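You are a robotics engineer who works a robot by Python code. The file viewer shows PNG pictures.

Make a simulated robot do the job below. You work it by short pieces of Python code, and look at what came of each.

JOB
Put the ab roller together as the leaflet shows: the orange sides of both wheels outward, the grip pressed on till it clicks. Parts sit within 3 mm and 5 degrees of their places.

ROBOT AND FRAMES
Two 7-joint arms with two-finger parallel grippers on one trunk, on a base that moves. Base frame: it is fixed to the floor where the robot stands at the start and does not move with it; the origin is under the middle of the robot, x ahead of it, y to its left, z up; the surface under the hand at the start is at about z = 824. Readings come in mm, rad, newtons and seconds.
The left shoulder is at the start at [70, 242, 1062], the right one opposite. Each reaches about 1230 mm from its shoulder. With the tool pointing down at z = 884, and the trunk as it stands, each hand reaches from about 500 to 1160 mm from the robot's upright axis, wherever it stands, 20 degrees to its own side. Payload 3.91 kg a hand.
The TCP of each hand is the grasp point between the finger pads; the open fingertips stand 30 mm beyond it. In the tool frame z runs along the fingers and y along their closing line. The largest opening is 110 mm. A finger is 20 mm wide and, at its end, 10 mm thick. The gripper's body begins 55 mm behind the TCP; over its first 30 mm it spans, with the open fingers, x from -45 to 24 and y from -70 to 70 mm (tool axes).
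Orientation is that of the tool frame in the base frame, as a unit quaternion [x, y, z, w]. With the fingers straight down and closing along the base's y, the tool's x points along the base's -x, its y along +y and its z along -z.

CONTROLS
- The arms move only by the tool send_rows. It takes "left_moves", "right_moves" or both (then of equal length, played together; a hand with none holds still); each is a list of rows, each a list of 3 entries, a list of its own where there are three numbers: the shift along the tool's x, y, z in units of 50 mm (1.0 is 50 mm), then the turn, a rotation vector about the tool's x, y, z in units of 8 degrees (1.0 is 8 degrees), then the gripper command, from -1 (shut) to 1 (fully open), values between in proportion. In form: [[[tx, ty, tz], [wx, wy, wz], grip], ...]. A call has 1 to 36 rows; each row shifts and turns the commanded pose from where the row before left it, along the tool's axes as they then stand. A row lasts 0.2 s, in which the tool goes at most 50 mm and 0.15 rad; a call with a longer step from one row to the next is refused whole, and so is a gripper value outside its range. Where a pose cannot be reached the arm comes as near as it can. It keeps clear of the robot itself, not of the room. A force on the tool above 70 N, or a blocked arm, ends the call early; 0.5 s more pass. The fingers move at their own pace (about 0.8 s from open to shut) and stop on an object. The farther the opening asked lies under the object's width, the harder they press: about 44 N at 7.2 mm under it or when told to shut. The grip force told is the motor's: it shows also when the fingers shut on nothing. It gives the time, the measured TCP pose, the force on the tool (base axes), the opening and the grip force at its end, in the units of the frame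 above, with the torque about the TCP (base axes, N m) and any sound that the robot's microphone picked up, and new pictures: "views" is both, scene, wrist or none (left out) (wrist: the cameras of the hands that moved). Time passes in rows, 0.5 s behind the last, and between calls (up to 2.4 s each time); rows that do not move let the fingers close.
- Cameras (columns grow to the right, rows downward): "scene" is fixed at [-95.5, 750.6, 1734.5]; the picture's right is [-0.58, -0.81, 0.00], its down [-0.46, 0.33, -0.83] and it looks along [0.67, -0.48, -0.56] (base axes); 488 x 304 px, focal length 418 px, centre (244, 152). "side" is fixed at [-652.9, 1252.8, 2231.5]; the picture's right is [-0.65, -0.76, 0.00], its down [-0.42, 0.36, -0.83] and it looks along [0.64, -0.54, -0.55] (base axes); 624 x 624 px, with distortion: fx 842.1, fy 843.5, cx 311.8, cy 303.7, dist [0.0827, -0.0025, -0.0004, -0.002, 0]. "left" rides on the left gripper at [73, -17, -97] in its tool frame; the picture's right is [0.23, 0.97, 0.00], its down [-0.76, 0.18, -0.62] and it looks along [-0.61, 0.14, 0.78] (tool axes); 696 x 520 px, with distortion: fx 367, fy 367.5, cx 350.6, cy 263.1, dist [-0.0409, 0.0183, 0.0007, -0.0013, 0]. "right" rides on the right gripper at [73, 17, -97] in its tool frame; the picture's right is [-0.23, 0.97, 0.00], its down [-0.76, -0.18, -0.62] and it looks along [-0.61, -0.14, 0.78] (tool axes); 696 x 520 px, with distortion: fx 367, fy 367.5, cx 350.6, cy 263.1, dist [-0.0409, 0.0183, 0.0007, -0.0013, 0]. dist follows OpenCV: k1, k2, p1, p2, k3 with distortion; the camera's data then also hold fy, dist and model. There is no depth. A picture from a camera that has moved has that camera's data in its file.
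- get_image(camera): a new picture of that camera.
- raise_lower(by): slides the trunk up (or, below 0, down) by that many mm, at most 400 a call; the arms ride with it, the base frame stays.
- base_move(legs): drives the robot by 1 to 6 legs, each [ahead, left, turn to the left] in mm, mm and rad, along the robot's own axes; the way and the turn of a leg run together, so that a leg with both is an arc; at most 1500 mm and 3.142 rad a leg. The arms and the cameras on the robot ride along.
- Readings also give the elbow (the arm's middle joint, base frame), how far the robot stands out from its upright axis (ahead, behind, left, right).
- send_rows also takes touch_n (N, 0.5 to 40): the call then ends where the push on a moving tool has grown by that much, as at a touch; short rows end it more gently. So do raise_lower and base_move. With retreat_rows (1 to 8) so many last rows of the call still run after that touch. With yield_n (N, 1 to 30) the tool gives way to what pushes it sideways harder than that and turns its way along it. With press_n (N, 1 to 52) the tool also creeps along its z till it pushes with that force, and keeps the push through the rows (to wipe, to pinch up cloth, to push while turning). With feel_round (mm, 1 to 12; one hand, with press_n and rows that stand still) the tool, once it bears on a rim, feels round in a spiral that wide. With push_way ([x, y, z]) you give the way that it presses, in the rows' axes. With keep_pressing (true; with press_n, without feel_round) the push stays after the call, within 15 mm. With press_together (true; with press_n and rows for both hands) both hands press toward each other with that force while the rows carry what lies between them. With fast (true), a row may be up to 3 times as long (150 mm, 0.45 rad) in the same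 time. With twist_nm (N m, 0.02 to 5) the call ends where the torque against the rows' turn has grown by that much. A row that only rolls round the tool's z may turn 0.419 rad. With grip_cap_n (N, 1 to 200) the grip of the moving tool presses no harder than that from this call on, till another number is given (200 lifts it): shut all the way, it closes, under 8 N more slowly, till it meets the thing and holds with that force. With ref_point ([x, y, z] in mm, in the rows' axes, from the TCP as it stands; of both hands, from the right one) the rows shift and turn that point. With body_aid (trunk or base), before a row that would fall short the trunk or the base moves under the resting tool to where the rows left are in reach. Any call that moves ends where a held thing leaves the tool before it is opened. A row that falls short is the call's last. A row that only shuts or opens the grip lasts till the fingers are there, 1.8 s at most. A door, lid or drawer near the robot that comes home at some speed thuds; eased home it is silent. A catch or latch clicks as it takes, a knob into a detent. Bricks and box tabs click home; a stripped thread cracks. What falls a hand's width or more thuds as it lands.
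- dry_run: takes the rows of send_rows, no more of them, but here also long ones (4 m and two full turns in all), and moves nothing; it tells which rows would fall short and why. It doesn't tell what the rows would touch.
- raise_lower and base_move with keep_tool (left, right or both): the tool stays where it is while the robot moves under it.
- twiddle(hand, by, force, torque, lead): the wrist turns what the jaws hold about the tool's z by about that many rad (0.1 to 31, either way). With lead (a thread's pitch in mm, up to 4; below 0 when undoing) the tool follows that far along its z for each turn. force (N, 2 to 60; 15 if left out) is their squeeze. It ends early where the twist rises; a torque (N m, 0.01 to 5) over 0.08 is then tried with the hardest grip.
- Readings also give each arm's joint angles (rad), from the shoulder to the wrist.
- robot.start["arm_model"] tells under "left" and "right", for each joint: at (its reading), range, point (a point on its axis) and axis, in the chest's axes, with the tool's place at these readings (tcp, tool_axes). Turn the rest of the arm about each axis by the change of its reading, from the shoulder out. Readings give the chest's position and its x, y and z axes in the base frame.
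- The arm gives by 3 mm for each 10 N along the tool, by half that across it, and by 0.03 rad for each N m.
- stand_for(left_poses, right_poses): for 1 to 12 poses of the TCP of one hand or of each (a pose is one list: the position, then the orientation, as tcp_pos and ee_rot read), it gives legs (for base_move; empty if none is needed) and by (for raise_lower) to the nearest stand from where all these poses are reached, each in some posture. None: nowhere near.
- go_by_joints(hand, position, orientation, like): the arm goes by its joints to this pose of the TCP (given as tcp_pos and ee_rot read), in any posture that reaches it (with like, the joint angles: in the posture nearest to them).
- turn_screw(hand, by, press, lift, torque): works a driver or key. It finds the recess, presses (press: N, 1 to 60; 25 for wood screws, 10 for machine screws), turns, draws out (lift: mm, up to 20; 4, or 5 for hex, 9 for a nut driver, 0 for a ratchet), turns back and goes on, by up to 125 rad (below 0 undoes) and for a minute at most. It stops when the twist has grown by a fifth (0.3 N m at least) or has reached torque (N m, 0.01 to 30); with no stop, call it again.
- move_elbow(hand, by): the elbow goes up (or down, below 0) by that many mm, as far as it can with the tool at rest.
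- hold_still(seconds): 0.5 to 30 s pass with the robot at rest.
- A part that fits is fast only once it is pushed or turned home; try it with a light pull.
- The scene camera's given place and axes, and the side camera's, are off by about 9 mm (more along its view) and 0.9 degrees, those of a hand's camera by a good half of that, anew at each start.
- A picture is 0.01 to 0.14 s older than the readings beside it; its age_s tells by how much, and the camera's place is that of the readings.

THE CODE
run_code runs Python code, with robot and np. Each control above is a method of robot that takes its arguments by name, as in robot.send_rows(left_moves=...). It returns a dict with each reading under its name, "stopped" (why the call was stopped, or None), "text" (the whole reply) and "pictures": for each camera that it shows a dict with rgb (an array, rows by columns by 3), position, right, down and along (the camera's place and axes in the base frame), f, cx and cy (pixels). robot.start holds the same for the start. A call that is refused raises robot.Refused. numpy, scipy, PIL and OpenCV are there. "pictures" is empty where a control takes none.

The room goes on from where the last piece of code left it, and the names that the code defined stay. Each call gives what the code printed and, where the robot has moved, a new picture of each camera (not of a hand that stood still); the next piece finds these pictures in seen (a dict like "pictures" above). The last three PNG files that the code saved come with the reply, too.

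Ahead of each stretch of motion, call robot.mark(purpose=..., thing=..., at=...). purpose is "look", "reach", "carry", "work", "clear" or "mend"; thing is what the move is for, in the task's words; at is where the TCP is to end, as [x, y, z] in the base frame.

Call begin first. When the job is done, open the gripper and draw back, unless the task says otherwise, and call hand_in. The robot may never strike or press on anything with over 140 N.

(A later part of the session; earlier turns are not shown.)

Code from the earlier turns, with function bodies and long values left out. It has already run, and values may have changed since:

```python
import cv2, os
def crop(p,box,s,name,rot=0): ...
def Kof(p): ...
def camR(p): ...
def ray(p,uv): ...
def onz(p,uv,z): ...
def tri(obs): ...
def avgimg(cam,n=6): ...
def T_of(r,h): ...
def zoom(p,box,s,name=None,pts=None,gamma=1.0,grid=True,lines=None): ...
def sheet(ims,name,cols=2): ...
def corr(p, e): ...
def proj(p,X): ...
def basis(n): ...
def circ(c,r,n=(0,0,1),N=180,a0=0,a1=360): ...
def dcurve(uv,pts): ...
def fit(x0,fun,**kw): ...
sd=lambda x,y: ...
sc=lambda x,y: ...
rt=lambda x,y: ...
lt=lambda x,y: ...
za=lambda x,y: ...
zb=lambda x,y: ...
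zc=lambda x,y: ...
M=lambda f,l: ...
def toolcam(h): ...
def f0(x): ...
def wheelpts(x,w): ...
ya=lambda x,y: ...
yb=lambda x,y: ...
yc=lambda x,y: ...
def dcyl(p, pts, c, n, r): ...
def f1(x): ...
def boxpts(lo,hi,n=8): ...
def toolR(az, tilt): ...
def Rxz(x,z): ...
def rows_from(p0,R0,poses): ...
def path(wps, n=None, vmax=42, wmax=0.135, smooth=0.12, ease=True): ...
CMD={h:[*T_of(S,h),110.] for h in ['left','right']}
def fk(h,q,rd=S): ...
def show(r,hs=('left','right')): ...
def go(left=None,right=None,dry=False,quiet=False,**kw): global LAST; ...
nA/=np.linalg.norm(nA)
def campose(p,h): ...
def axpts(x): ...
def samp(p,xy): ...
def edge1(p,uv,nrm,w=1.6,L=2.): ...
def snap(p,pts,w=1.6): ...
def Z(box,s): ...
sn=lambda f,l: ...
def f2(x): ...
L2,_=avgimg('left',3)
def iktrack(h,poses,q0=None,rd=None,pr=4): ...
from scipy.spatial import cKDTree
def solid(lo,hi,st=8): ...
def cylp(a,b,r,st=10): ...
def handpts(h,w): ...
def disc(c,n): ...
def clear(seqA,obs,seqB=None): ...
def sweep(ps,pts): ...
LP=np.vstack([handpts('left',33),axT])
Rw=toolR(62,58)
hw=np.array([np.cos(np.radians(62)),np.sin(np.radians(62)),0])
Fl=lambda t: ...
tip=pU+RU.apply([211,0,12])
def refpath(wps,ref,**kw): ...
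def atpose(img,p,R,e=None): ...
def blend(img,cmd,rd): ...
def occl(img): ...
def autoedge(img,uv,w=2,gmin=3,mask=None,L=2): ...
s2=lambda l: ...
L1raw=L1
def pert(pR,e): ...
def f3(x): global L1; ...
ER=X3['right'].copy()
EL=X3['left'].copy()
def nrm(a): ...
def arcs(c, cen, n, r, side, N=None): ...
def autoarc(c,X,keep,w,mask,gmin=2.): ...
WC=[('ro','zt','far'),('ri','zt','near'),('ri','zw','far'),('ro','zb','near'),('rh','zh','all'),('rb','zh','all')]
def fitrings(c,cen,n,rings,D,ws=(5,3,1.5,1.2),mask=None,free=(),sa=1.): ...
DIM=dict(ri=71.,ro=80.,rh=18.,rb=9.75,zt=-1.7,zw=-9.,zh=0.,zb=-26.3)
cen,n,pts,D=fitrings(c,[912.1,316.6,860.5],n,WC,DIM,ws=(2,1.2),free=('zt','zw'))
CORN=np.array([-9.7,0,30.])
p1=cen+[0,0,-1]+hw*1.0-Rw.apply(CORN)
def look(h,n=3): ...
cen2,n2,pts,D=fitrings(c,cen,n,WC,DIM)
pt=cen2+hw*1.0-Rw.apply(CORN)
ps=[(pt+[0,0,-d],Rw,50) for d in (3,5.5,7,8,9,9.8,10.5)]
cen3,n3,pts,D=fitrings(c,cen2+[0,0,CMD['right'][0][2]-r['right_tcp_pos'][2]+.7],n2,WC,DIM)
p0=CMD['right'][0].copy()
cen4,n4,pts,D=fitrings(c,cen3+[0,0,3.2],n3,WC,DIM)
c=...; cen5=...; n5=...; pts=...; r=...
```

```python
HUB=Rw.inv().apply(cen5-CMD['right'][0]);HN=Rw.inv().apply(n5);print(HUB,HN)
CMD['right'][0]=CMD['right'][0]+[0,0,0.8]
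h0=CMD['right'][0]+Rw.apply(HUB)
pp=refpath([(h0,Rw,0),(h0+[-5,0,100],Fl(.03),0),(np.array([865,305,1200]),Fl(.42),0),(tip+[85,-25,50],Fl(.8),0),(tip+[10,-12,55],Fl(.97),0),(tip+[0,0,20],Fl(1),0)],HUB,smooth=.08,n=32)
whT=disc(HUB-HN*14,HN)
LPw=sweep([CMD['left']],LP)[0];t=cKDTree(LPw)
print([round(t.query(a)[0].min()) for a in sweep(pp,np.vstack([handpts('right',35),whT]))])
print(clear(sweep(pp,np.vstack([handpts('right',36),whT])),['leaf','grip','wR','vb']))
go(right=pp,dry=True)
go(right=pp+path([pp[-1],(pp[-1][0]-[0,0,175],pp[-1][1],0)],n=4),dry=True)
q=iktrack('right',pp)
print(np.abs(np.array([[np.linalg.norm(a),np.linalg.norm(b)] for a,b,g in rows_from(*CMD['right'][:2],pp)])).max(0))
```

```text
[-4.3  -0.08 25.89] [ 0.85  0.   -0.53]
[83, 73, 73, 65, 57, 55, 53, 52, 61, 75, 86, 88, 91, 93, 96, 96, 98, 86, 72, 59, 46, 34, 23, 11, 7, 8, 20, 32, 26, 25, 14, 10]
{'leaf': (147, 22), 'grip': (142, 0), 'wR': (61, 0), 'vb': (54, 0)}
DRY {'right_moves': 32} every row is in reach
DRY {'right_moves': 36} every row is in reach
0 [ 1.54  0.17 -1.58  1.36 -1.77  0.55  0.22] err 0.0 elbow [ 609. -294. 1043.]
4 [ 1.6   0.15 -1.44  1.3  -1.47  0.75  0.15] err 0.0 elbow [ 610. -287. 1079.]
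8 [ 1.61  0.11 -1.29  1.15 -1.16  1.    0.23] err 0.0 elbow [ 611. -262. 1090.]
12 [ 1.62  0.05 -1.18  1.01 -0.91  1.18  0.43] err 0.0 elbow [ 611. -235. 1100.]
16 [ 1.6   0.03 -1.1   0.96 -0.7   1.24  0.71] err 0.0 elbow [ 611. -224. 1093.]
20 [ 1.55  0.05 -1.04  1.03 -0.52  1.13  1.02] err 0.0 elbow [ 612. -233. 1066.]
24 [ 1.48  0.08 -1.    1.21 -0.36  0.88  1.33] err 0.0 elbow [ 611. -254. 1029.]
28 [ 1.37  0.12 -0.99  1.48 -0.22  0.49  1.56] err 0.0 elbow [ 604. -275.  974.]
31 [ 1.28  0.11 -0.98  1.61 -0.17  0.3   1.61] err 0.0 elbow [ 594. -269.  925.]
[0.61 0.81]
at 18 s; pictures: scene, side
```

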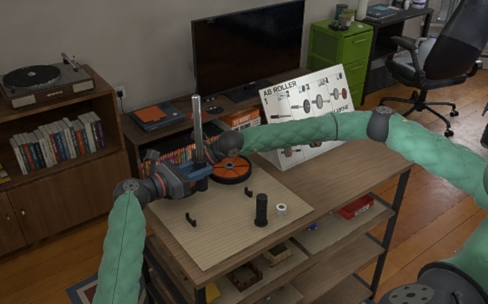

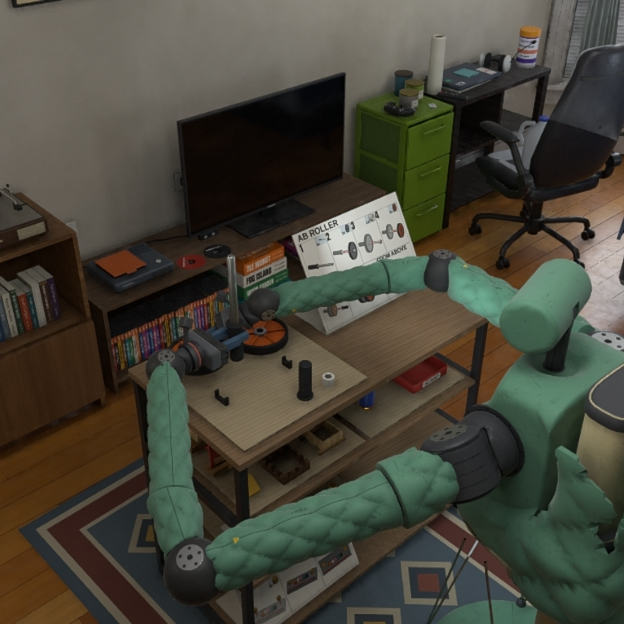

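```python
pp=refpath([(h0,Rw,0),(h0+[-5,0,100],Fl(.03),0),(np.array([875,305,1200]),Fl(.45),0),(tip+[115,-25,52],Fl(.84),0),(tip+[10,-10,58],Fl(1),0),(tip+[0,0,22],Fl(1),0)],HUB,smooth=.07,n=32)
dd=[round(t.query(a)[0].min()) for a in sweep(pp,np.vstack([handpts('right',35),whT]))];print(dd)
print(clear(sweep(pp,np.vstack([handpts('right',36),whT])),['leaf','grip','wR','vb']))
if min(dd[:-3])>=22:
    r=go(right=pp)
```

```text
[83, 73, 73, 65, 58, 56, 55, 56, 64, 79, 94, 98, 103, 106, 102, 101, 102, 100, 88, 76, 66, 56, 46, 37, 32, 25, 28, 39, 30, 27, 15, 10]
{'leaf': (137, 22), 'grip': (142, 0), 'wR': (61, 0), 'vb': (54, 0)}
t 24.6 stopped: None
left p [ 715.5  335.1 1062.4] dp [0.5 0.1 2.4] dR [-0.11 -0.    0.25] F [-0.2, 0.3, -1.9] T [0.01, -0.03, 0.02] w 33.3 43.9
   q [0.991, 1.218, -0.848, 1.843, 2.862, -1.014, 1.817] elbow [263.9, 738.6, 964.9]
right p [ 714.6  304.2 1275.7] dp [-2.74  0.78  0.07] dR [-0.02 -0.29 -0.  ] F [0.7, 0.1, -2.0] T [-0.01, -0.01, -0.03] w 35.0 43.8
   q [1.285, 0.117, -0.984, 1.641, -0.164, 0.279, 1.6] elbow [595.3, -274.6, 926.2]
    ["right joints allow a turn about the tool's z of: [2.443, -5.411]"] [8.7, 4.3, 1063.6]
at 25 s; pictures: scene, right, side
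```

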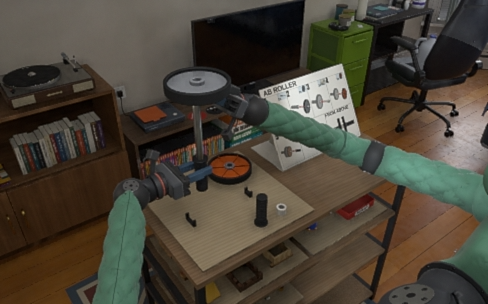

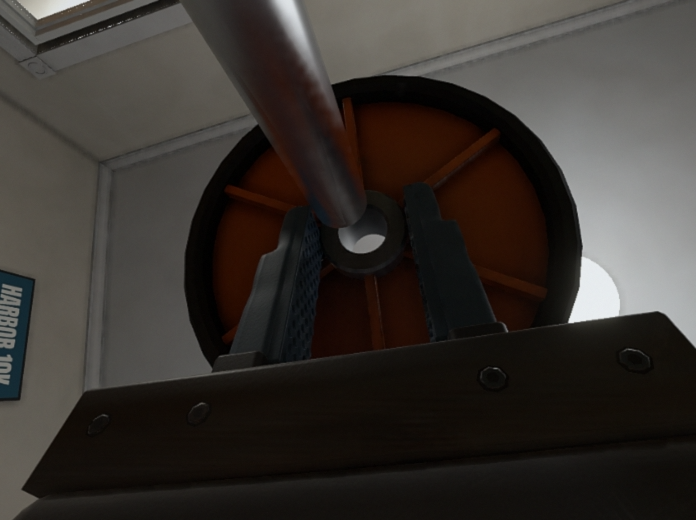

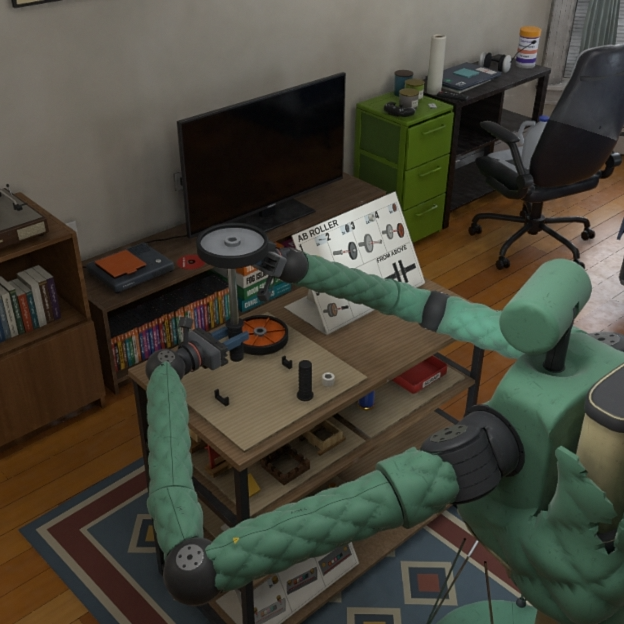

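```python
r=robot.move_elbow(hand='right',by=150);LAST=r;show(r)
c=look('right',6)
pR,RR=CMD['right'][:2]
hc=pR+RR.apply(HUB);hn=RR.apply(HN)
zoom(c,(160,0,440,290),4.5,'a.png',gamma=.45,pts=proj(c,np.vstack([circ(hc,9.75,hn,N=30),circ(hc,18,hn,N=30),circ(tip,9,N=20),circ(tip-[0,0,60],9,N=20)])))
q=iktrack('right',path([CMD['right'],(pR-[0,0,180],RR,0)]))
```

```text
t 26.6 stopped: None
left p [ 715.7  335.3 1062.3] dp [0.7 0.3 2.3] dR [-0.11 -0.    0.02] F [0.5, 0.2, -2.7] T [0.0, 0.02, 0.0] w 33.3 44.1
   q [0.99, 1.218, -0.846, 1.841, 2.862, -1.016, 1.817] elbow [263.9, 738.6, 964.9]
right p [ 715.   304.3 1275.5] dp [-2.34  0.88 -0.13] dR [-0.02 -0.29 -0.  ] F [-0.3, -0.6, -1.5] T [-0.04, 0.0, -0.03] w 35.0 44.4
   q [1.56, 0.236, -1.337, 1.639, 0.96, 0.417, 0.71] elbow [604.4, -333.6, 1064.1]
    [] [8.8, 4.0, 1063.9]
right campose-cmd [-1.8  -0.15 -0.05] [ 0.01 -0.31 -0.11]
0 [ 1.56  0.23 -1.36  1.61  0.95  0.45  0.73] err 0.0 elbow [ 604. -329. 1060.]
4 [ 1.41  0.24 -1.43  1.63  0.89  0.53  0.64] err 0.0 elbow [ 597. -336.  982.]
6 [ 1.37  0.25 -1.45  1.62  0.87  0.56  0.62] err 0.0 elbow [ 594. -336.  961.]
at 27 s; pictures: scene, left, side, a.png
```

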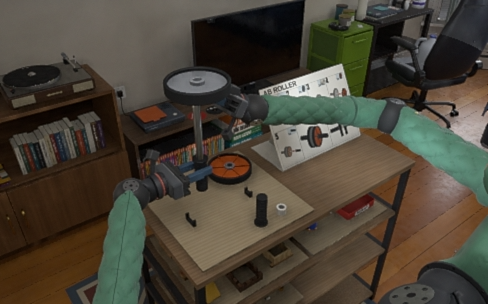

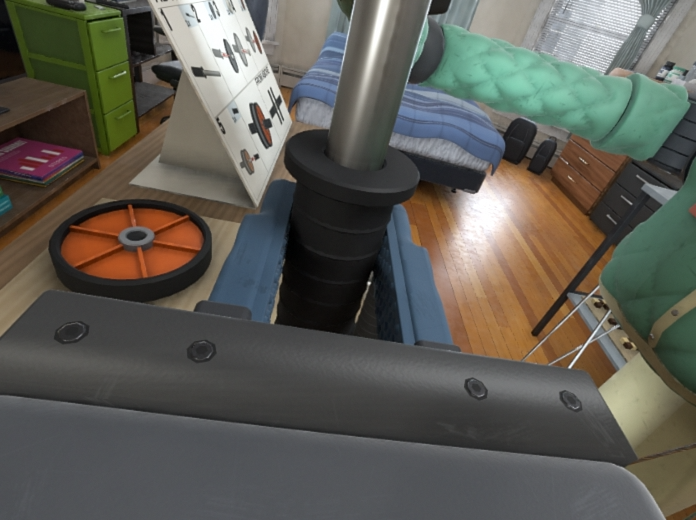

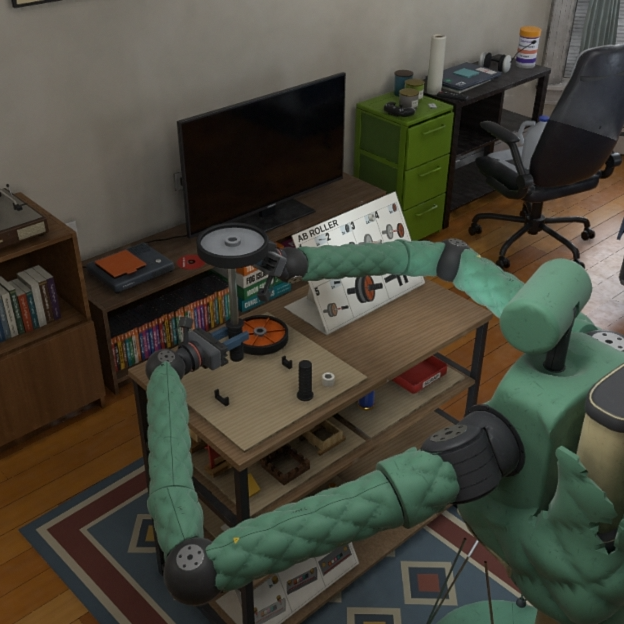

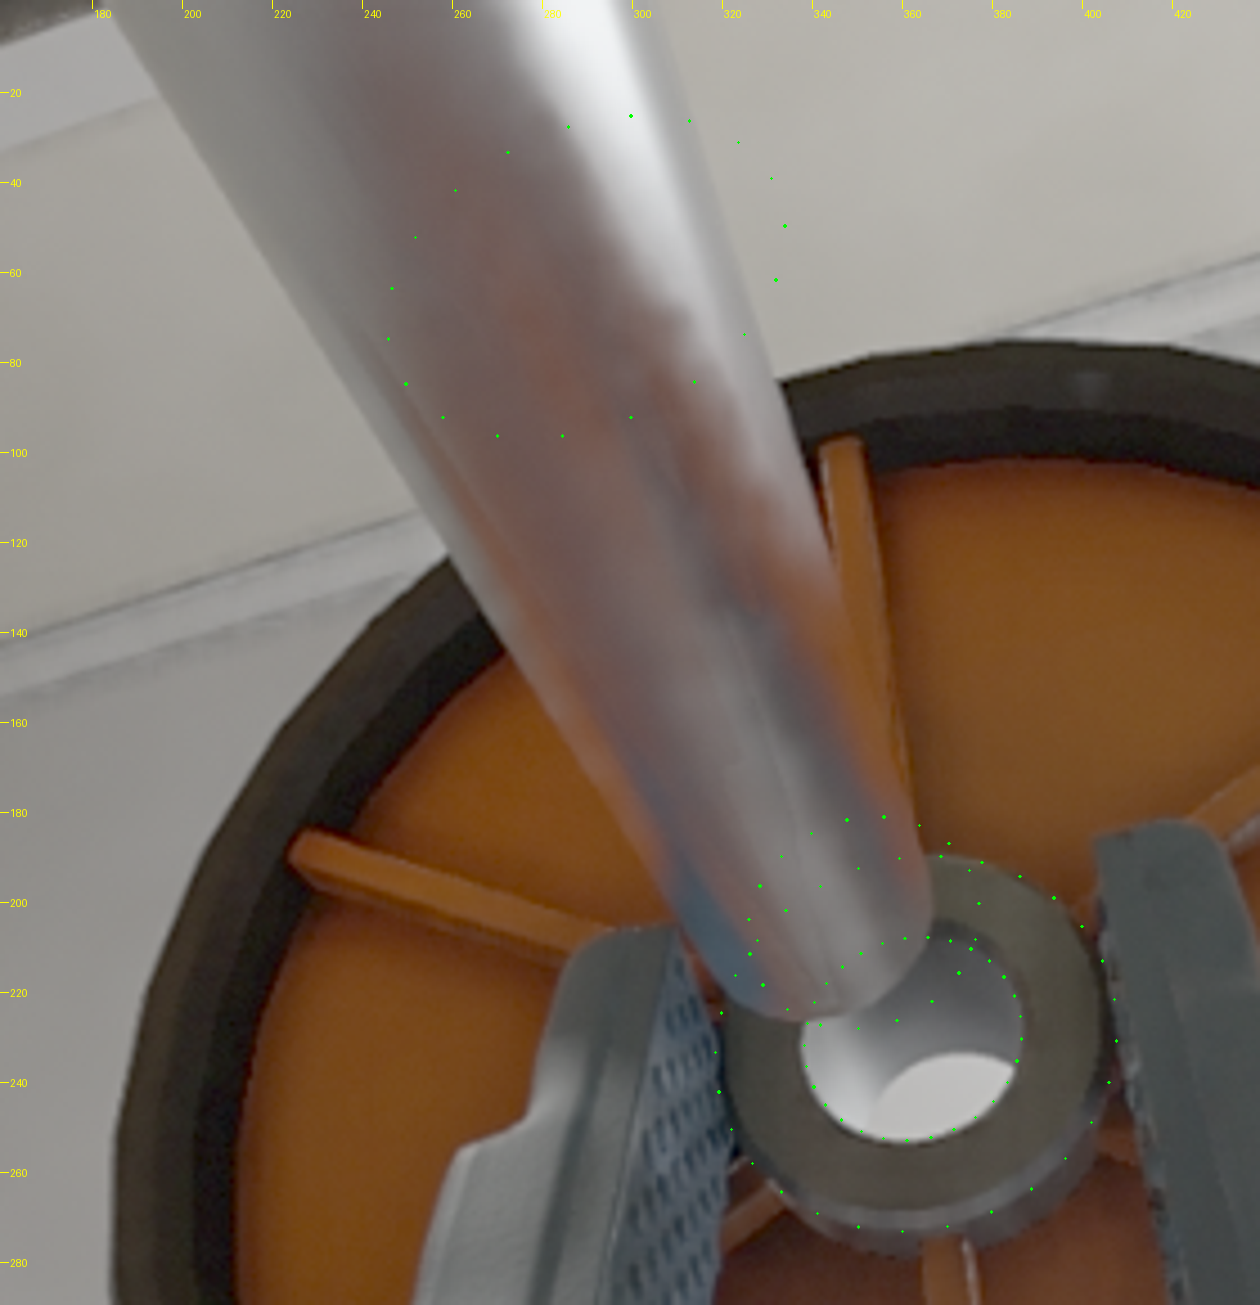

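```python
def silh(c,p0,n,r,s0,s1,N=40):
    n=np.array(n,float);d=c['position']-p0;d=d-n*(d@n);L=np.linalg.norm(d);d/=L;e=np.cross(n,d);ca=r/L;sa=np.sqrt(1-ca*ca)
    return [p0+np.outer(np.linspace(s0,s1,N),n)+r*(ca*d+sg*sa*e) for sg in(-1,1)]
def dcyl(p,pts,c0,n,r):
    if len(pts)==0: return np.zeros(0)
    K,d=Kof(p);x=cv2.undistortPoints(np.array(pts,float)[:,None],K,d)[:,0];v=np.c_[x,np.ones(len(x))]@camR(p).T
    n=np.array(n,float);n/=np.linalg.norm(n);m=np.cross(v,n);m/=np.linalg.norm(m,axis=1)[:,None];w=np.array(c0)-p['position']
    vp=v-np.outer(v@n,n);t=(vp@w)/(vp*vp).sum(1)
    return (abs(m@w)-r)*p['f']/t
def fitrod(c,t0,n,rr,s0=-75,ws=(6,3,1.5,1.5),mask=None,sa=1.):
    mask=np.zeros(c['rgb'].shape[:2],bool) if mask is None else mask;t0=np.array(t0,float);n=np.array(n,float)
    for w in ws:
        e=np.vstack([autoarc(c,X,np.ones(len(X),bool),w,mask,1.5) for X in silh(c,t0,n,rr,s0,-4,60)])
        a,b,n=basis(n)
        x,s_,r=fit(dict(o=np.zeros(2),a=np.zeros(2)),lambda x:[dcyl(c,e,t0+a*x['o'][0]+b*x['o'][1],n+a*x['a'][0]+b*x['a'][1],rr)/.3,x['a']/sa],loss='cauchy' if w<2.5 else 'soft_l1')
        t0=t0+a*x['o'][0]+b*x['o'][1];n=n+a*x['a'][0]+b*x['a'][1];n/=np.linalg.norm(n)
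    print('rod r',rr,t0,s_['o'],'n',n*57.3,np.degrees(s_['a']),np.median(abs(r.fun))*.3,len(e))
    return t0,n,e
z45=Z((160,0),4.5)
te=snap(c,M(z45,[(800,1021),(860,1008),(905,972),(750,1008),(928,930)]))
for rr in(9.,9.25):
    t0,n,e=fitrod(c,tip+RR.apply([0,-4,0]),[0,0,1],rr)
    x,_,r=fit(dict(s=0.),lambda x:[dcurve(proj(c,circ(t0+n*x['s'],rr,n)),te)]);tp=t0+n*x['s'];print('tip',tp,r.fun,'hub',hc,hn*57.3,'offset',tp+n*((hc-tp)@n)-hc)
zoom(c,(160,0,440,290),4,'a.png',gamma=.45,pts=np.vstack([e,te]))
cl=look('left',4)
zoom(cl,(265,0,445,335),4,'b.png',gamma=.5)
```

```text
rod r 9.0 [ 717.07  319.22 1270.7 ] [0.11 0.36] n [-2.7  -9.86 56.38] [0.13 0.44] 0.10407149819693418 84
tip [ 717.4   320.4  1263.94] [ 0.33  1.38 -0.35 -0.15 -1.7 ] hub [ 715.36  323.01 1293.  ] [ -0.13  -0.28 -57.3 ] offset [ 0.71 -7.47 -1.27]
rod r 9.25 [ 716.74  319.   1270.7 ] [0.08 0.29] n [ -3.47 -12.26  55.87] [0.11 0.39] 0.09895292497627448 85
tip [ 717.16  320.48 1263.96] [ 0.63  1.67 -0.4  -0.03 -2.33] hub [ 715.36  323.01 1293.  ] [ -0.13  -0.28 -57.3 ] offset [ 0.12 -8.49 -1.86]
left campose-cmd [ 0.16  0.11 -0.07] [-0.01  0.05  0.08]
at 27 s; pictures: a.png, b.png
```

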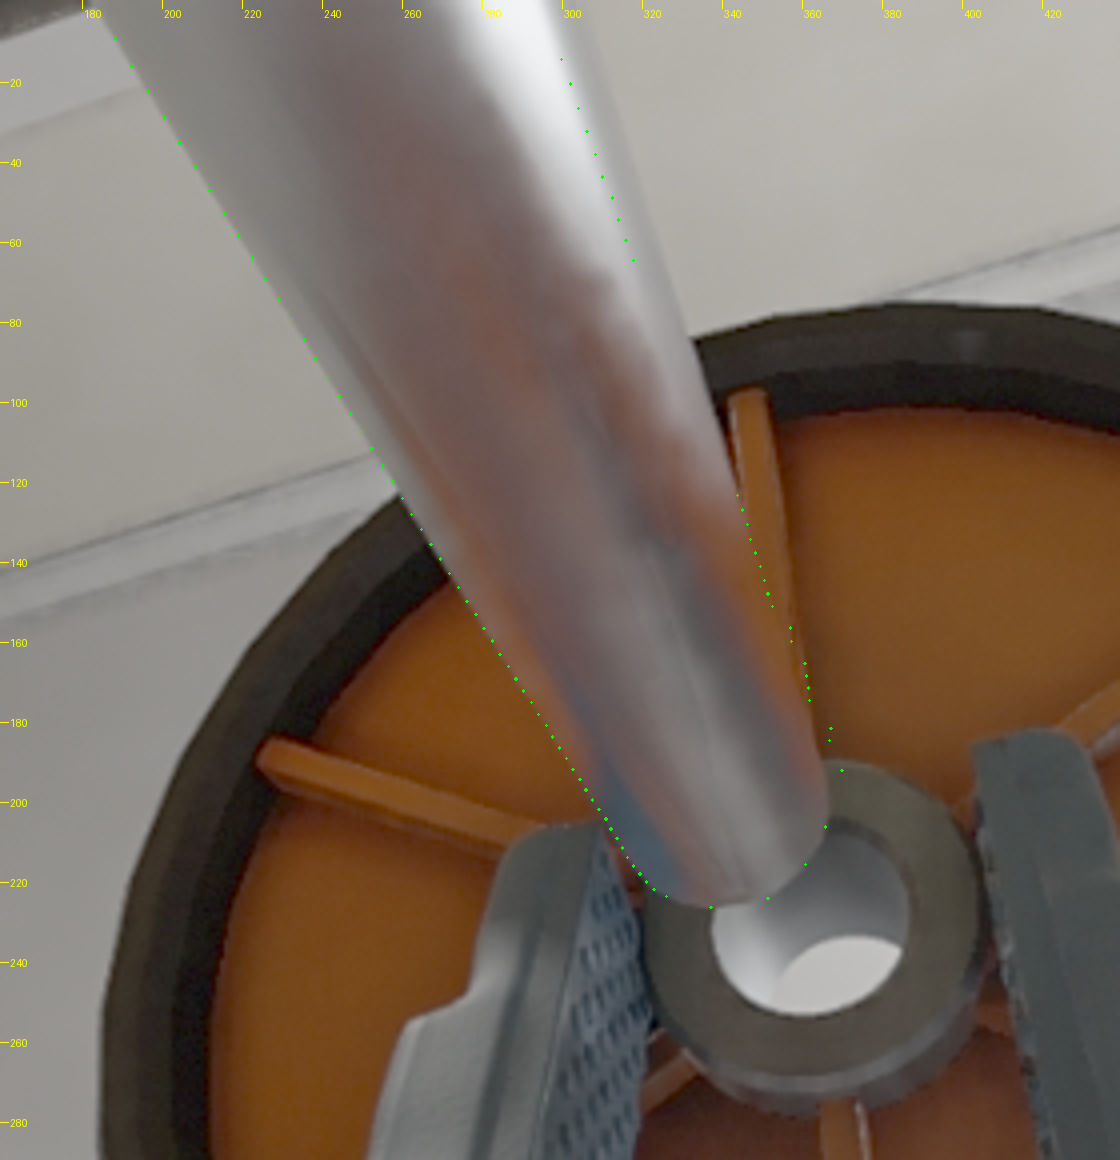

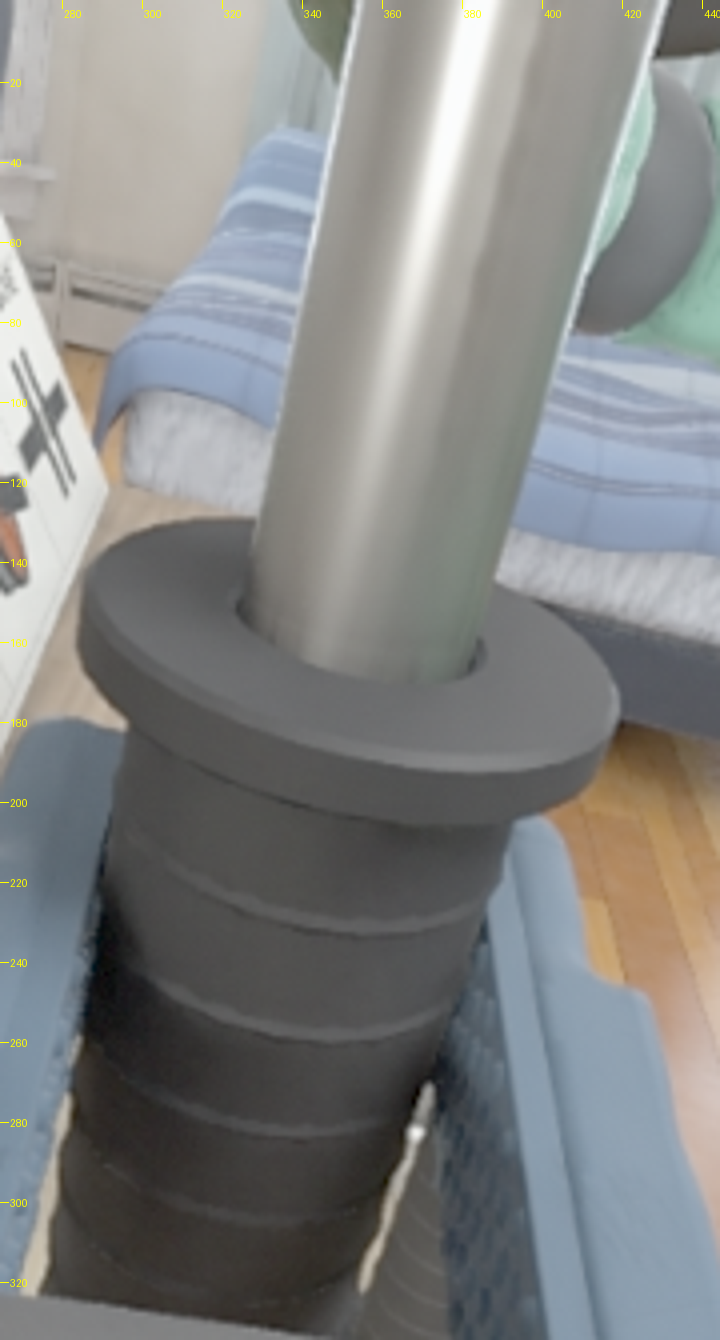

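```python
for rr in(9.,9.25):
  for sa in (0.0005,1):
    t0,n,e=fitrod(c,tip+RR.apply([0,-4,0]),[0,0,1],rr,sa=1e-5,ws=(6,3)) if sa<1 else (t0,n,e)
    t0,n,e=fitrod(c,t0,n,rr,sa=sa,ws=(1.5,1.2))
    x,_,r=fit(dict(s=0.),lambda x:[dcurve(proj(c,circ(t0+n*x['s'],rr,n)),te)]);tp=t0+n*x['s'];print('   tip',tp,r.fun,'offset',tp+n*((hc-tp)@n)-hc)
zoom(c,(160,0,440,290),4,'a.png',gamma=.45,pts=np.vstack([e,proj(c,circ(tp,rr,n,N=30))]))
pL,RLc=CMD['left'][:2]
z4=Z((265,0),4)
fe=snap(cl,M(z4,[(200,520),(130,538),(90,572),(540,604),(600,657)]));fs=snap(cl,M(z4,[(79,620),(617,725)]));fb=snap(cl,M(z4,[(100,692),(550,812),(590,788)]))
re=snap(cl,M(z4,[(270,455),(263,490),(251,548),(490,607),(517,490),(531,435),(302,285),(327,145),(664,15),(640,85),(577,310)]))
def f(x):
    n=nrm(x['a']);F=x['F']
    return [dcurve(proj(cl,circ(F-n*.5,21,n)),fe)/.3,dcyl(cl,fs,F,n,21)/.3,dcurve(proj(cl,circ(F-n*x['tf'],21,n)),fb)/.3,dcyl(cl,re[:6],F,n,x['rr'])/.4,x['a']/.01]
x,s_,r=fit(dict(F=pL+RLc.apply([32,0,12]),a=np.zeros(2),tf=5.5,rr=9.),f,loss='soft_l1');print(x,s_,r.fun,RLc.inv().apply(x['F']-pL))
```

```text
rod r 9.0 [ 718.11  323.62 1271.  ] [0.03 0.12] n [ 0.  -0.  57.3] [0. 0.] 0.5299243201561424 95
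rod r 9.0 [ 718.43  323.32 1271.  ] [0.02 0.06] n [ 0.54  0.01 57.3 ] [0.02 0.03] 0.09437029947866779 110
   tip [ 718.4   323.32 1268.4 ] [-0.24  0.67 -0.26 -0.15 -0.26] offset [ 3.28  0.32 -0.03]
rod r 9.0 [ 718.48  323.51 1271.  ] [0.04 0.16] n [ 0.6   0.24 57.3 ] [0.05 0.18] 0.09518658717372035 109
   tip [ 718.45  323.5  1268.74] [-0.26  0.65 -0.25 -0.15 -0.2 ] offset [ 3.35  0.6  -0.04]
rod r 9.25 [ 718.28  324.9  1271.  ] [0.02 0.1 ] n [ 0.  -0.  57.3] [0. 0.] 0.5489550287182845 104
rod r 9.25 [ 718.74  325.09 1271.  ] [0.02 0.07] n [ 0.54  0.   57.3 ] [0.02 0.03] 0.10874796583851905 110
   tip [ 718.74  325.09 1271.38] [-0.24  0.67 -0.26 -0.15 -0.26] offset [ 3.59  2.09 -0.03]
rod r 9.25 [ 718.78  325.27 1271.  ] [0.04 0.17] n [ 0.6   0.23 57.3 ] [0.05 0.18] 0.09918362680422783 110
   tip [ 718.79  325.27 1271.72] [-0.26  0.65 -0.25 -0.15 -0.2 ] offset [ 3.66  2.35 -0.05]
{'F': array([ 715.47,  328.62, 1094.36]), 'a': array([0.01, 0.03]), 'tf': np.float64(4.612705878264679), 'rr': np.float64(8.99336140681514)} {'F': array([0.07, 0.45, 0.25]), 'a': array([0.01, 0.02]), 'tf': np.float64(0.5582919942327884), 'rr': np.float64(0.07861446658118257)} [-0.43  0.29  2.52 -2.86  2.03  1.16  0.29  0.28 -0.17 -0.17 -0.54  0.06  1.88  0.61  0.06 -3.68  1.09  3.37] [34.36 -0.28  6.39]
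at 27 s; pictures: a.png
```

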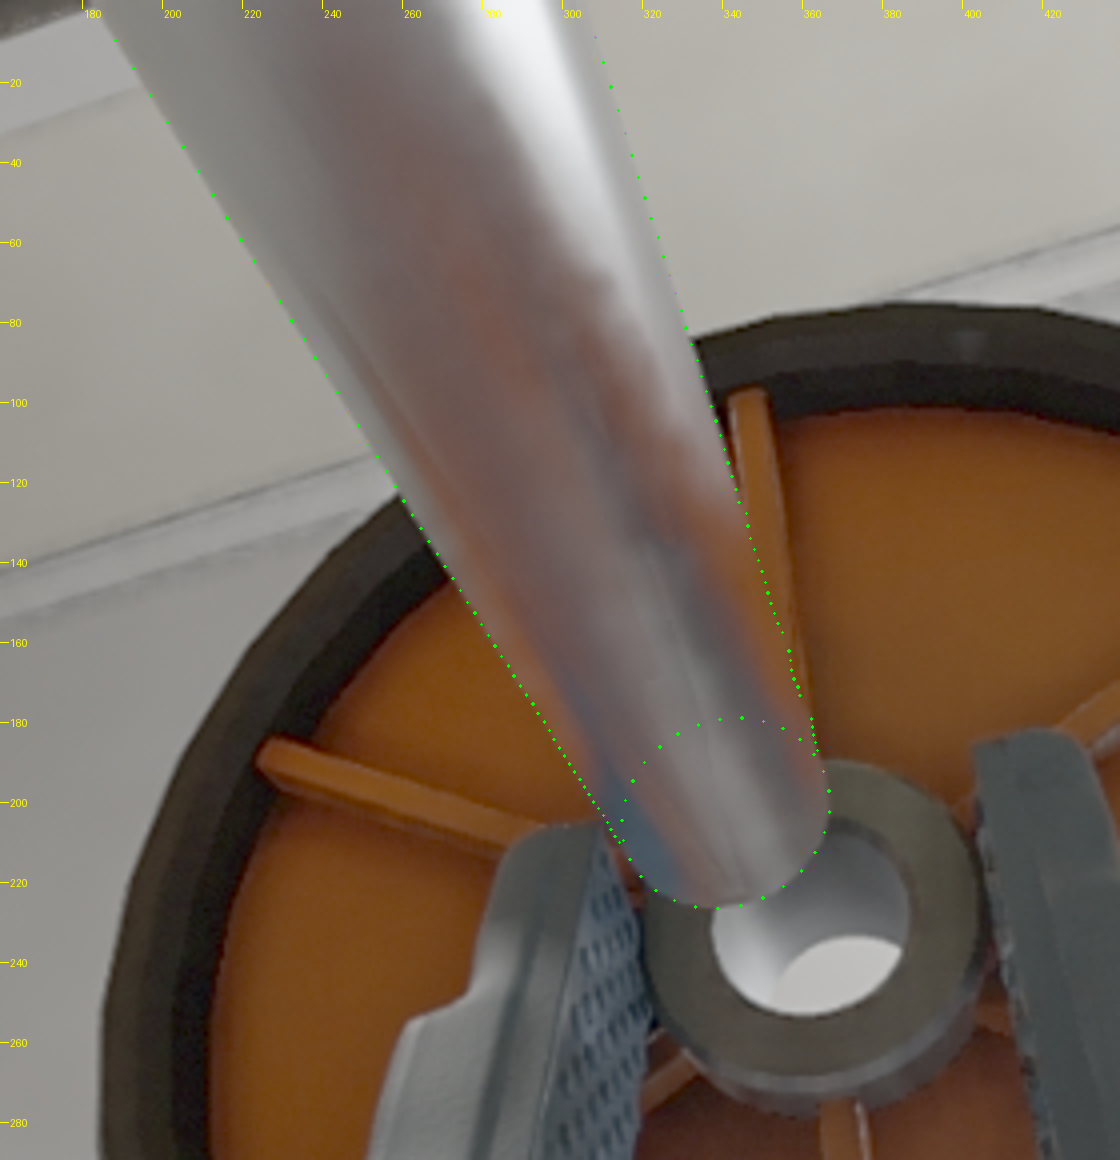

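```python
ca=atpose(L1raw,*campose(L1raw,'left'),EL);cb=atpose(L2,*campose(L2,'left'),EL)
wa=fitrings(ca,[909,315.5,860],[0,0,1],WC,DIM,sa=.002)
def fitaxle(c,F,n,D,ws=(3,1.5,1.2),mask=None,gs=(-60,-9)):
    mask=occl(c) if mask is None else mask;D=dict(D);F=np.array(F,float);n=np.array(n,float)
    for w in ws:
        X,k=arcs(c,F-n*.4,n,D['rf'],'far',N=120);k=k&(dcyl(c,proj(c,X),F,n,D['rr'])>4);e0=autoarc(c,X,k,w,mask,6)
        X,k=arcs(c,F-n*D['tf'],n,D['rf'],'near',N=120);k=k&(dcyl(c,proj(c,X),F,n,D['rg'])>2);e1=autoarc(c,X,k,w,mask,6)
        e2=np.vstack([autoarc(c,X,np.ones(len(X),bool),w,mask,6) for X in silh(c,F,n,D['rf'],-4,-1.5,5)])
        e3=np.vstack([autoarc(c,X,np.ones(len(X),bool),w,mask,3) for X in silh(c,F,n,D['rr'],1,40,40)])
        e4=np.vstack([autoarc(c,X,np.ones(len(X),bool),w,mask,6) for X in silh(c,F,n,D['rg'],*gs,40)])
        a,b,n=basis(n)
        def f(x):
            nn=n+a*x['a'][0]+b*x['a'][1];nn/=np.linalg.norm(nn);F=x['F']
            return [dcurve(proj(c,circ(F-nn*.4,D['rf'],nn)),e0)/.25,dcurve(proj(c,circ(F-nn*x['tf'],D['rf'],nn)),e1)/.25,dcyl(c,e2,F,nn,D['rf'])/.25,dcyl(c,e3,F,nn,x['rr'])/.3,dcyl(c,e4,F,nn,x['rg'])/.4,x['a']/.002,(x['rg']-17)/3]
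        x,s_,r=fit(dict(F=F,a=np.zeros(2),tf=D['tf'],rr=D['rr'],rg=D['rg']),f,loss='cauchy')
        F=x['F'];n=n+a*x['a'][0]+b*x['a'][1];n/=np.linalg.norm(n);D.update({k:x[k] for k in('tf','rr','rg')})
    print('F',F,s_['F'],n*57.3,{k:round(float(v),2) for k,v in D.items()},np.median(abs(r.fun))*.25)
    return F,n,D,np.vstack([e0,e1,e2,e3,e4])
for rf in (21,21.5,22):
    A=fitaxle(ca,[764.5,266,855.5-(rf-21)*8],nA,dict(rf=rf,tf=5.5,rr=rf*.43,rg=rf*.79),ws=(4,2,1.2),gs=(-95,-12))
    B=fitaxle(cb,[764.5,265,860-(rf-21)*5],nA,dict(rf=rf,tf=5.5,rr=rf*.43,rg=rf*.79),ws=(4,2,1.2))
sheet([zoom(ca,(270,0,430,200),4,gamma=.5,pts=A[3]),zoom(cb,(275,0,435,220),4,gamma=.5,pts=B[3])],'a.png')
```

```text
c [907.74 315.06 858.51] +- [0.05 0.05 0.09] n [-0.06 -0.23 57.3 ] +- [0.07 0.05] medres 0.10800034260820096 174 {}
F [764.59 264.06 860.62] [0.03 0.09 0.42] [  1.84 -57.27   0.75] {'rf': 21.0, 'tf': 5.27, 'rr': 9.02, 'rg': 16.57} 0.15877770198616387
F [765.18 264.06 860.51] [0.02 0.05 0.16] [  1.86 -57.24   1.8 ] {'rf': 21.0, 'tf': 4.4, 'rr': 9.09, 'rg': 16.78} 0.13811653498127127
F [764.3  265.14 856.39] [0.03 0.1  0.44] [  1.85 -57.27   0.71] {'rf': 21.5, 'tf': 5.41, 'rr': 9.23, 'rg': 16.96} 0.1572625072356418
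F [764.9  265.1  857.96] [0.02 0.05 0.15] [  1.87 -57.24   1.95] {'rf': 21.5, 'tf': 4.42, 'rr': 9.3, 'rg': 17.12} 0.1373858462509575
F [764.01 266.27 852.1 ] [0.03 0.09 0.44] [  1.87 -57.26   0.78] {'rf': 22.0, 'tf': 5.54, 'rr': 9.45, 'rg': 17.37} 0.14045455503944523
F [764.6  266.14 855.38] [0.02 0.05 0.16] [  1.88 -57.23   2.02] {'rf': 22.0, 'tf': 4.49, 'rr': 9.51, 'rg': 17.46} 0.14417659746907294
at 27 s; pictures: a.png
```

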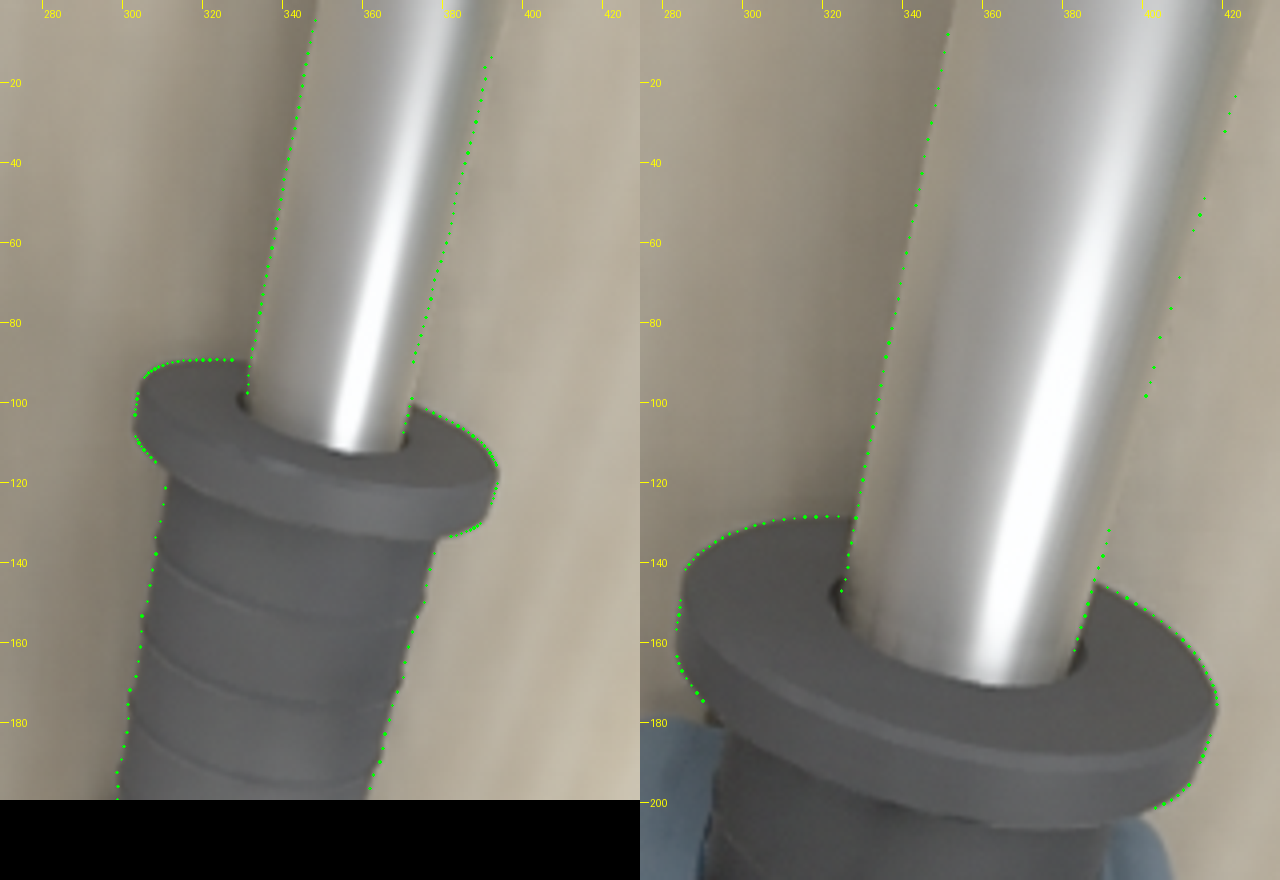

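```python
t0,nr,e=fitrod(c,[718.6,324.2,1271],[.0095,0,1],9.15,sa=.0005,ws=(1.5,1.2))
x,_,r=fit(dict(s=0.),lambda x:[dcurve(proj(c,circ(t0+nr*x['s'],9.15,nr)),te)]);tp=t0+nr*x['s']
los=hc-c['position'];los/=np.linalg.norm(los);print(tp,los)
cA,tpA=c,tp
tgt=tp+los*4.5/los[2]
d=tgt-hc;print(d)
r=go(right=[(pR+d*[.6,.6,.3],RR,0),(pR+d*[1,1,.75],RR,0),(pR+d,RR,0)])
c=look('right',6);pR,RR=CMD['right'][:2];hc=pR+RR.apply(HUB)
t0,nr,e=fitrod(c,tp,nr,9.15,sa=.0003,ws=(3,1.5,1.2))
zoom(c,(280,150,430,290),8,'a.png',gamma=.45,pts=np.vstack([e,proj(c,np.vstack([circ(hc,9.75,hn,N=30),circ(tp,9.15,N=14)]))]))
```

```text
rod r 9.15 [ 718.62  324.39 1271.  ] [0.02 0.06] n [ 0.54  0.01 57.3 ] [0.02 0.03] 0.09563330178695637 111
[ 718.61  324.39 1270.2 ] [0.06 0.43 0.9 ]
[  3.57   3.54 -18.3 ]
t 27.6 stopped: None
left p [ 715.3  335.1 1062.5] dp [0.3 0.1 2.5] dR [-0.06  0.06  0.2 ] F [0.9, -0.8, -1.7] T [0.05, 0.02, -0.01] w 33.3 44.2
   q [0.99, 1.218, -0.846, 1.843, 2.862, -1.014, 1.817] elbow [259.7, 739.5, 967.3]
right p [ 718.5  306.  1258. ] dp [-2.4  -0.97  0.67] dR [-0.02 -0.29 -0.  ] F [0.3, 0.7, -1.5] T [-0.05, -0.02, -0.01] w 35.0 44.5
   q [1.541, 0.23, -1.346, 1.632, 0.942, 0.431, 0.707] elbow [607.9, -330.4, 1053.6]
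    ["right joints allow a turn about the tool's z of: [2.443, -5.236]"] [8.8, 3.9, 1064.0]
right campose-cmd [-3.45 -0.82  2.03] [ 0.23 -0.34 -0.1 ]
rod r 9.15 [ 718.64  324.13 1270.2 ] [0.02 0.06] n [ 0.62  0.01 57.3 ] [0.02 0.02] 0.08956071841452785 120
at 28 s; pictures: scene, right, left, side, a.png
```

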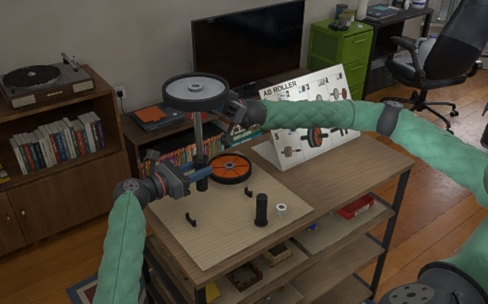

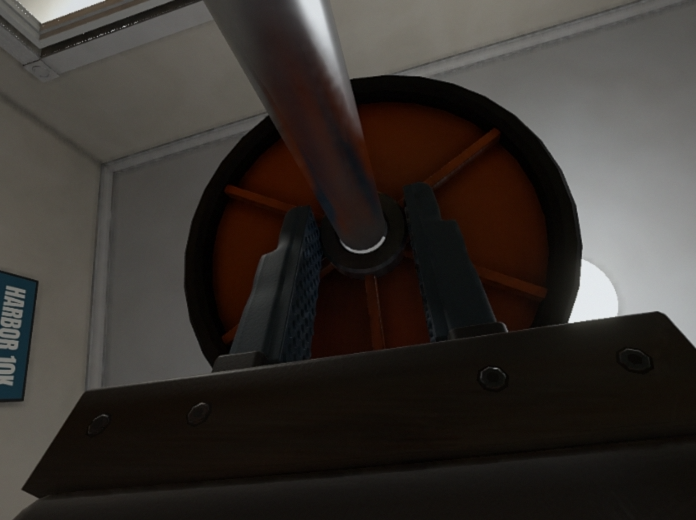

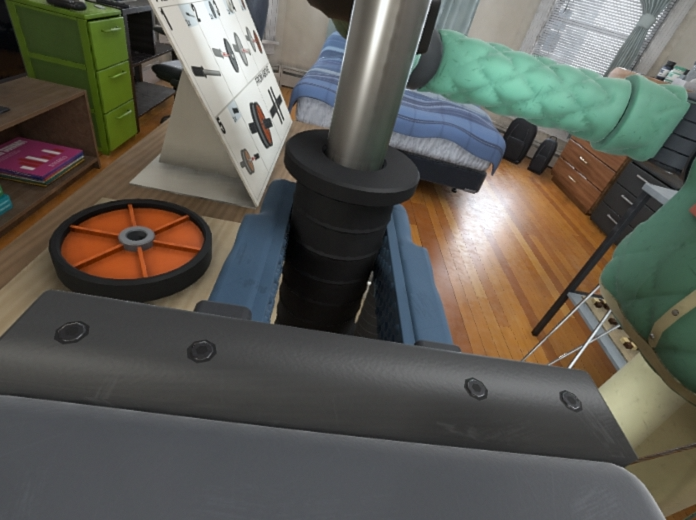

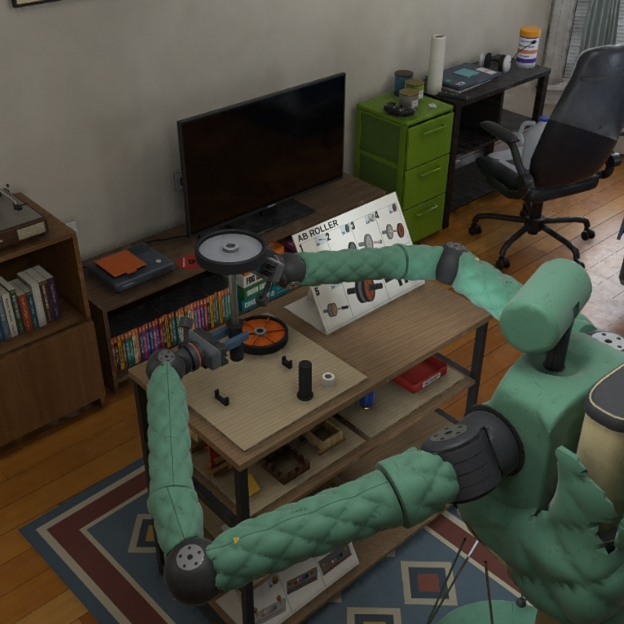

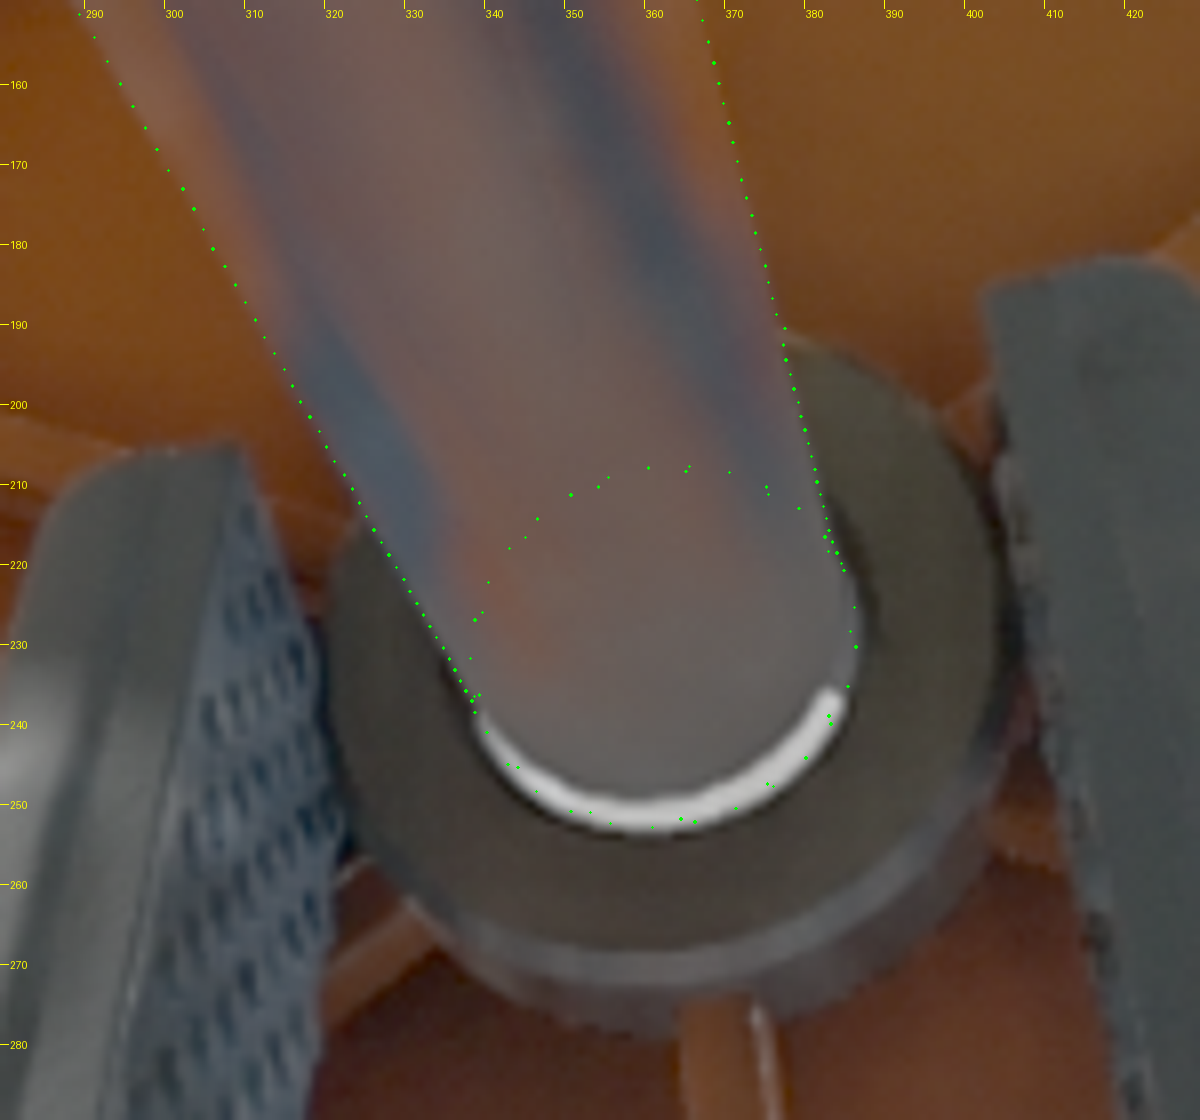

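```python
off=RR.apply(HUB)
wp=[(718.7,324.5,1270.5),(718.55,323.6,1268),(718.5,323.3,1266),(718.45,323.3,1263.5),(718.4,323.3,1260),(718.35,323.4,1255),(718.3,323.5,1245),(718.2,323.5,1235)]
r=go(right=[(np.array(w)-off,RR,0) for w in wp],touch_n=4)
c=look('right',4)
zoom(c,(280,150,430,290),6,'a.png',gamma=.45)
```

```text
t 30.0 stopped: None
left p [ 715.5  335.1 1062.4] dp [0.5 0.1 2.4] dR [-0.    0.11  0.25] F [0.8, 0.2, -1.6] T [0.12, 0.05, 0.01] w 33.3 43.2
   q [0.993, 1.218, -0.848, 1.843, 2.861, -1.016, 1.82] elbow [262.4, 740.3, 964.4]
right p [ 718.3  302.6 1218.6] dp [-1.88 -1.32  0.97] dR [-0.01 -0.37 -0.14] F [-0.2, 0.3, -1.0] T [-0.03, 0.0, 0.0] w 35.0 44.2
   q [1.503, 0.243, -1.372, 1.648, 0.939, 0.459, 0.67] elbow [603.1, -335.8, 1032.5]
    ["right joints allow a turn about the tool's z of: [2.443, -5.236]"] [8.3, 4.3, 1063.5]
right campose-cmd [-1.98 -2.27  2.13] [ 0.12 -0.28 -0.14]
at 30 s; pictures: scene, right, left, side, a.png
```

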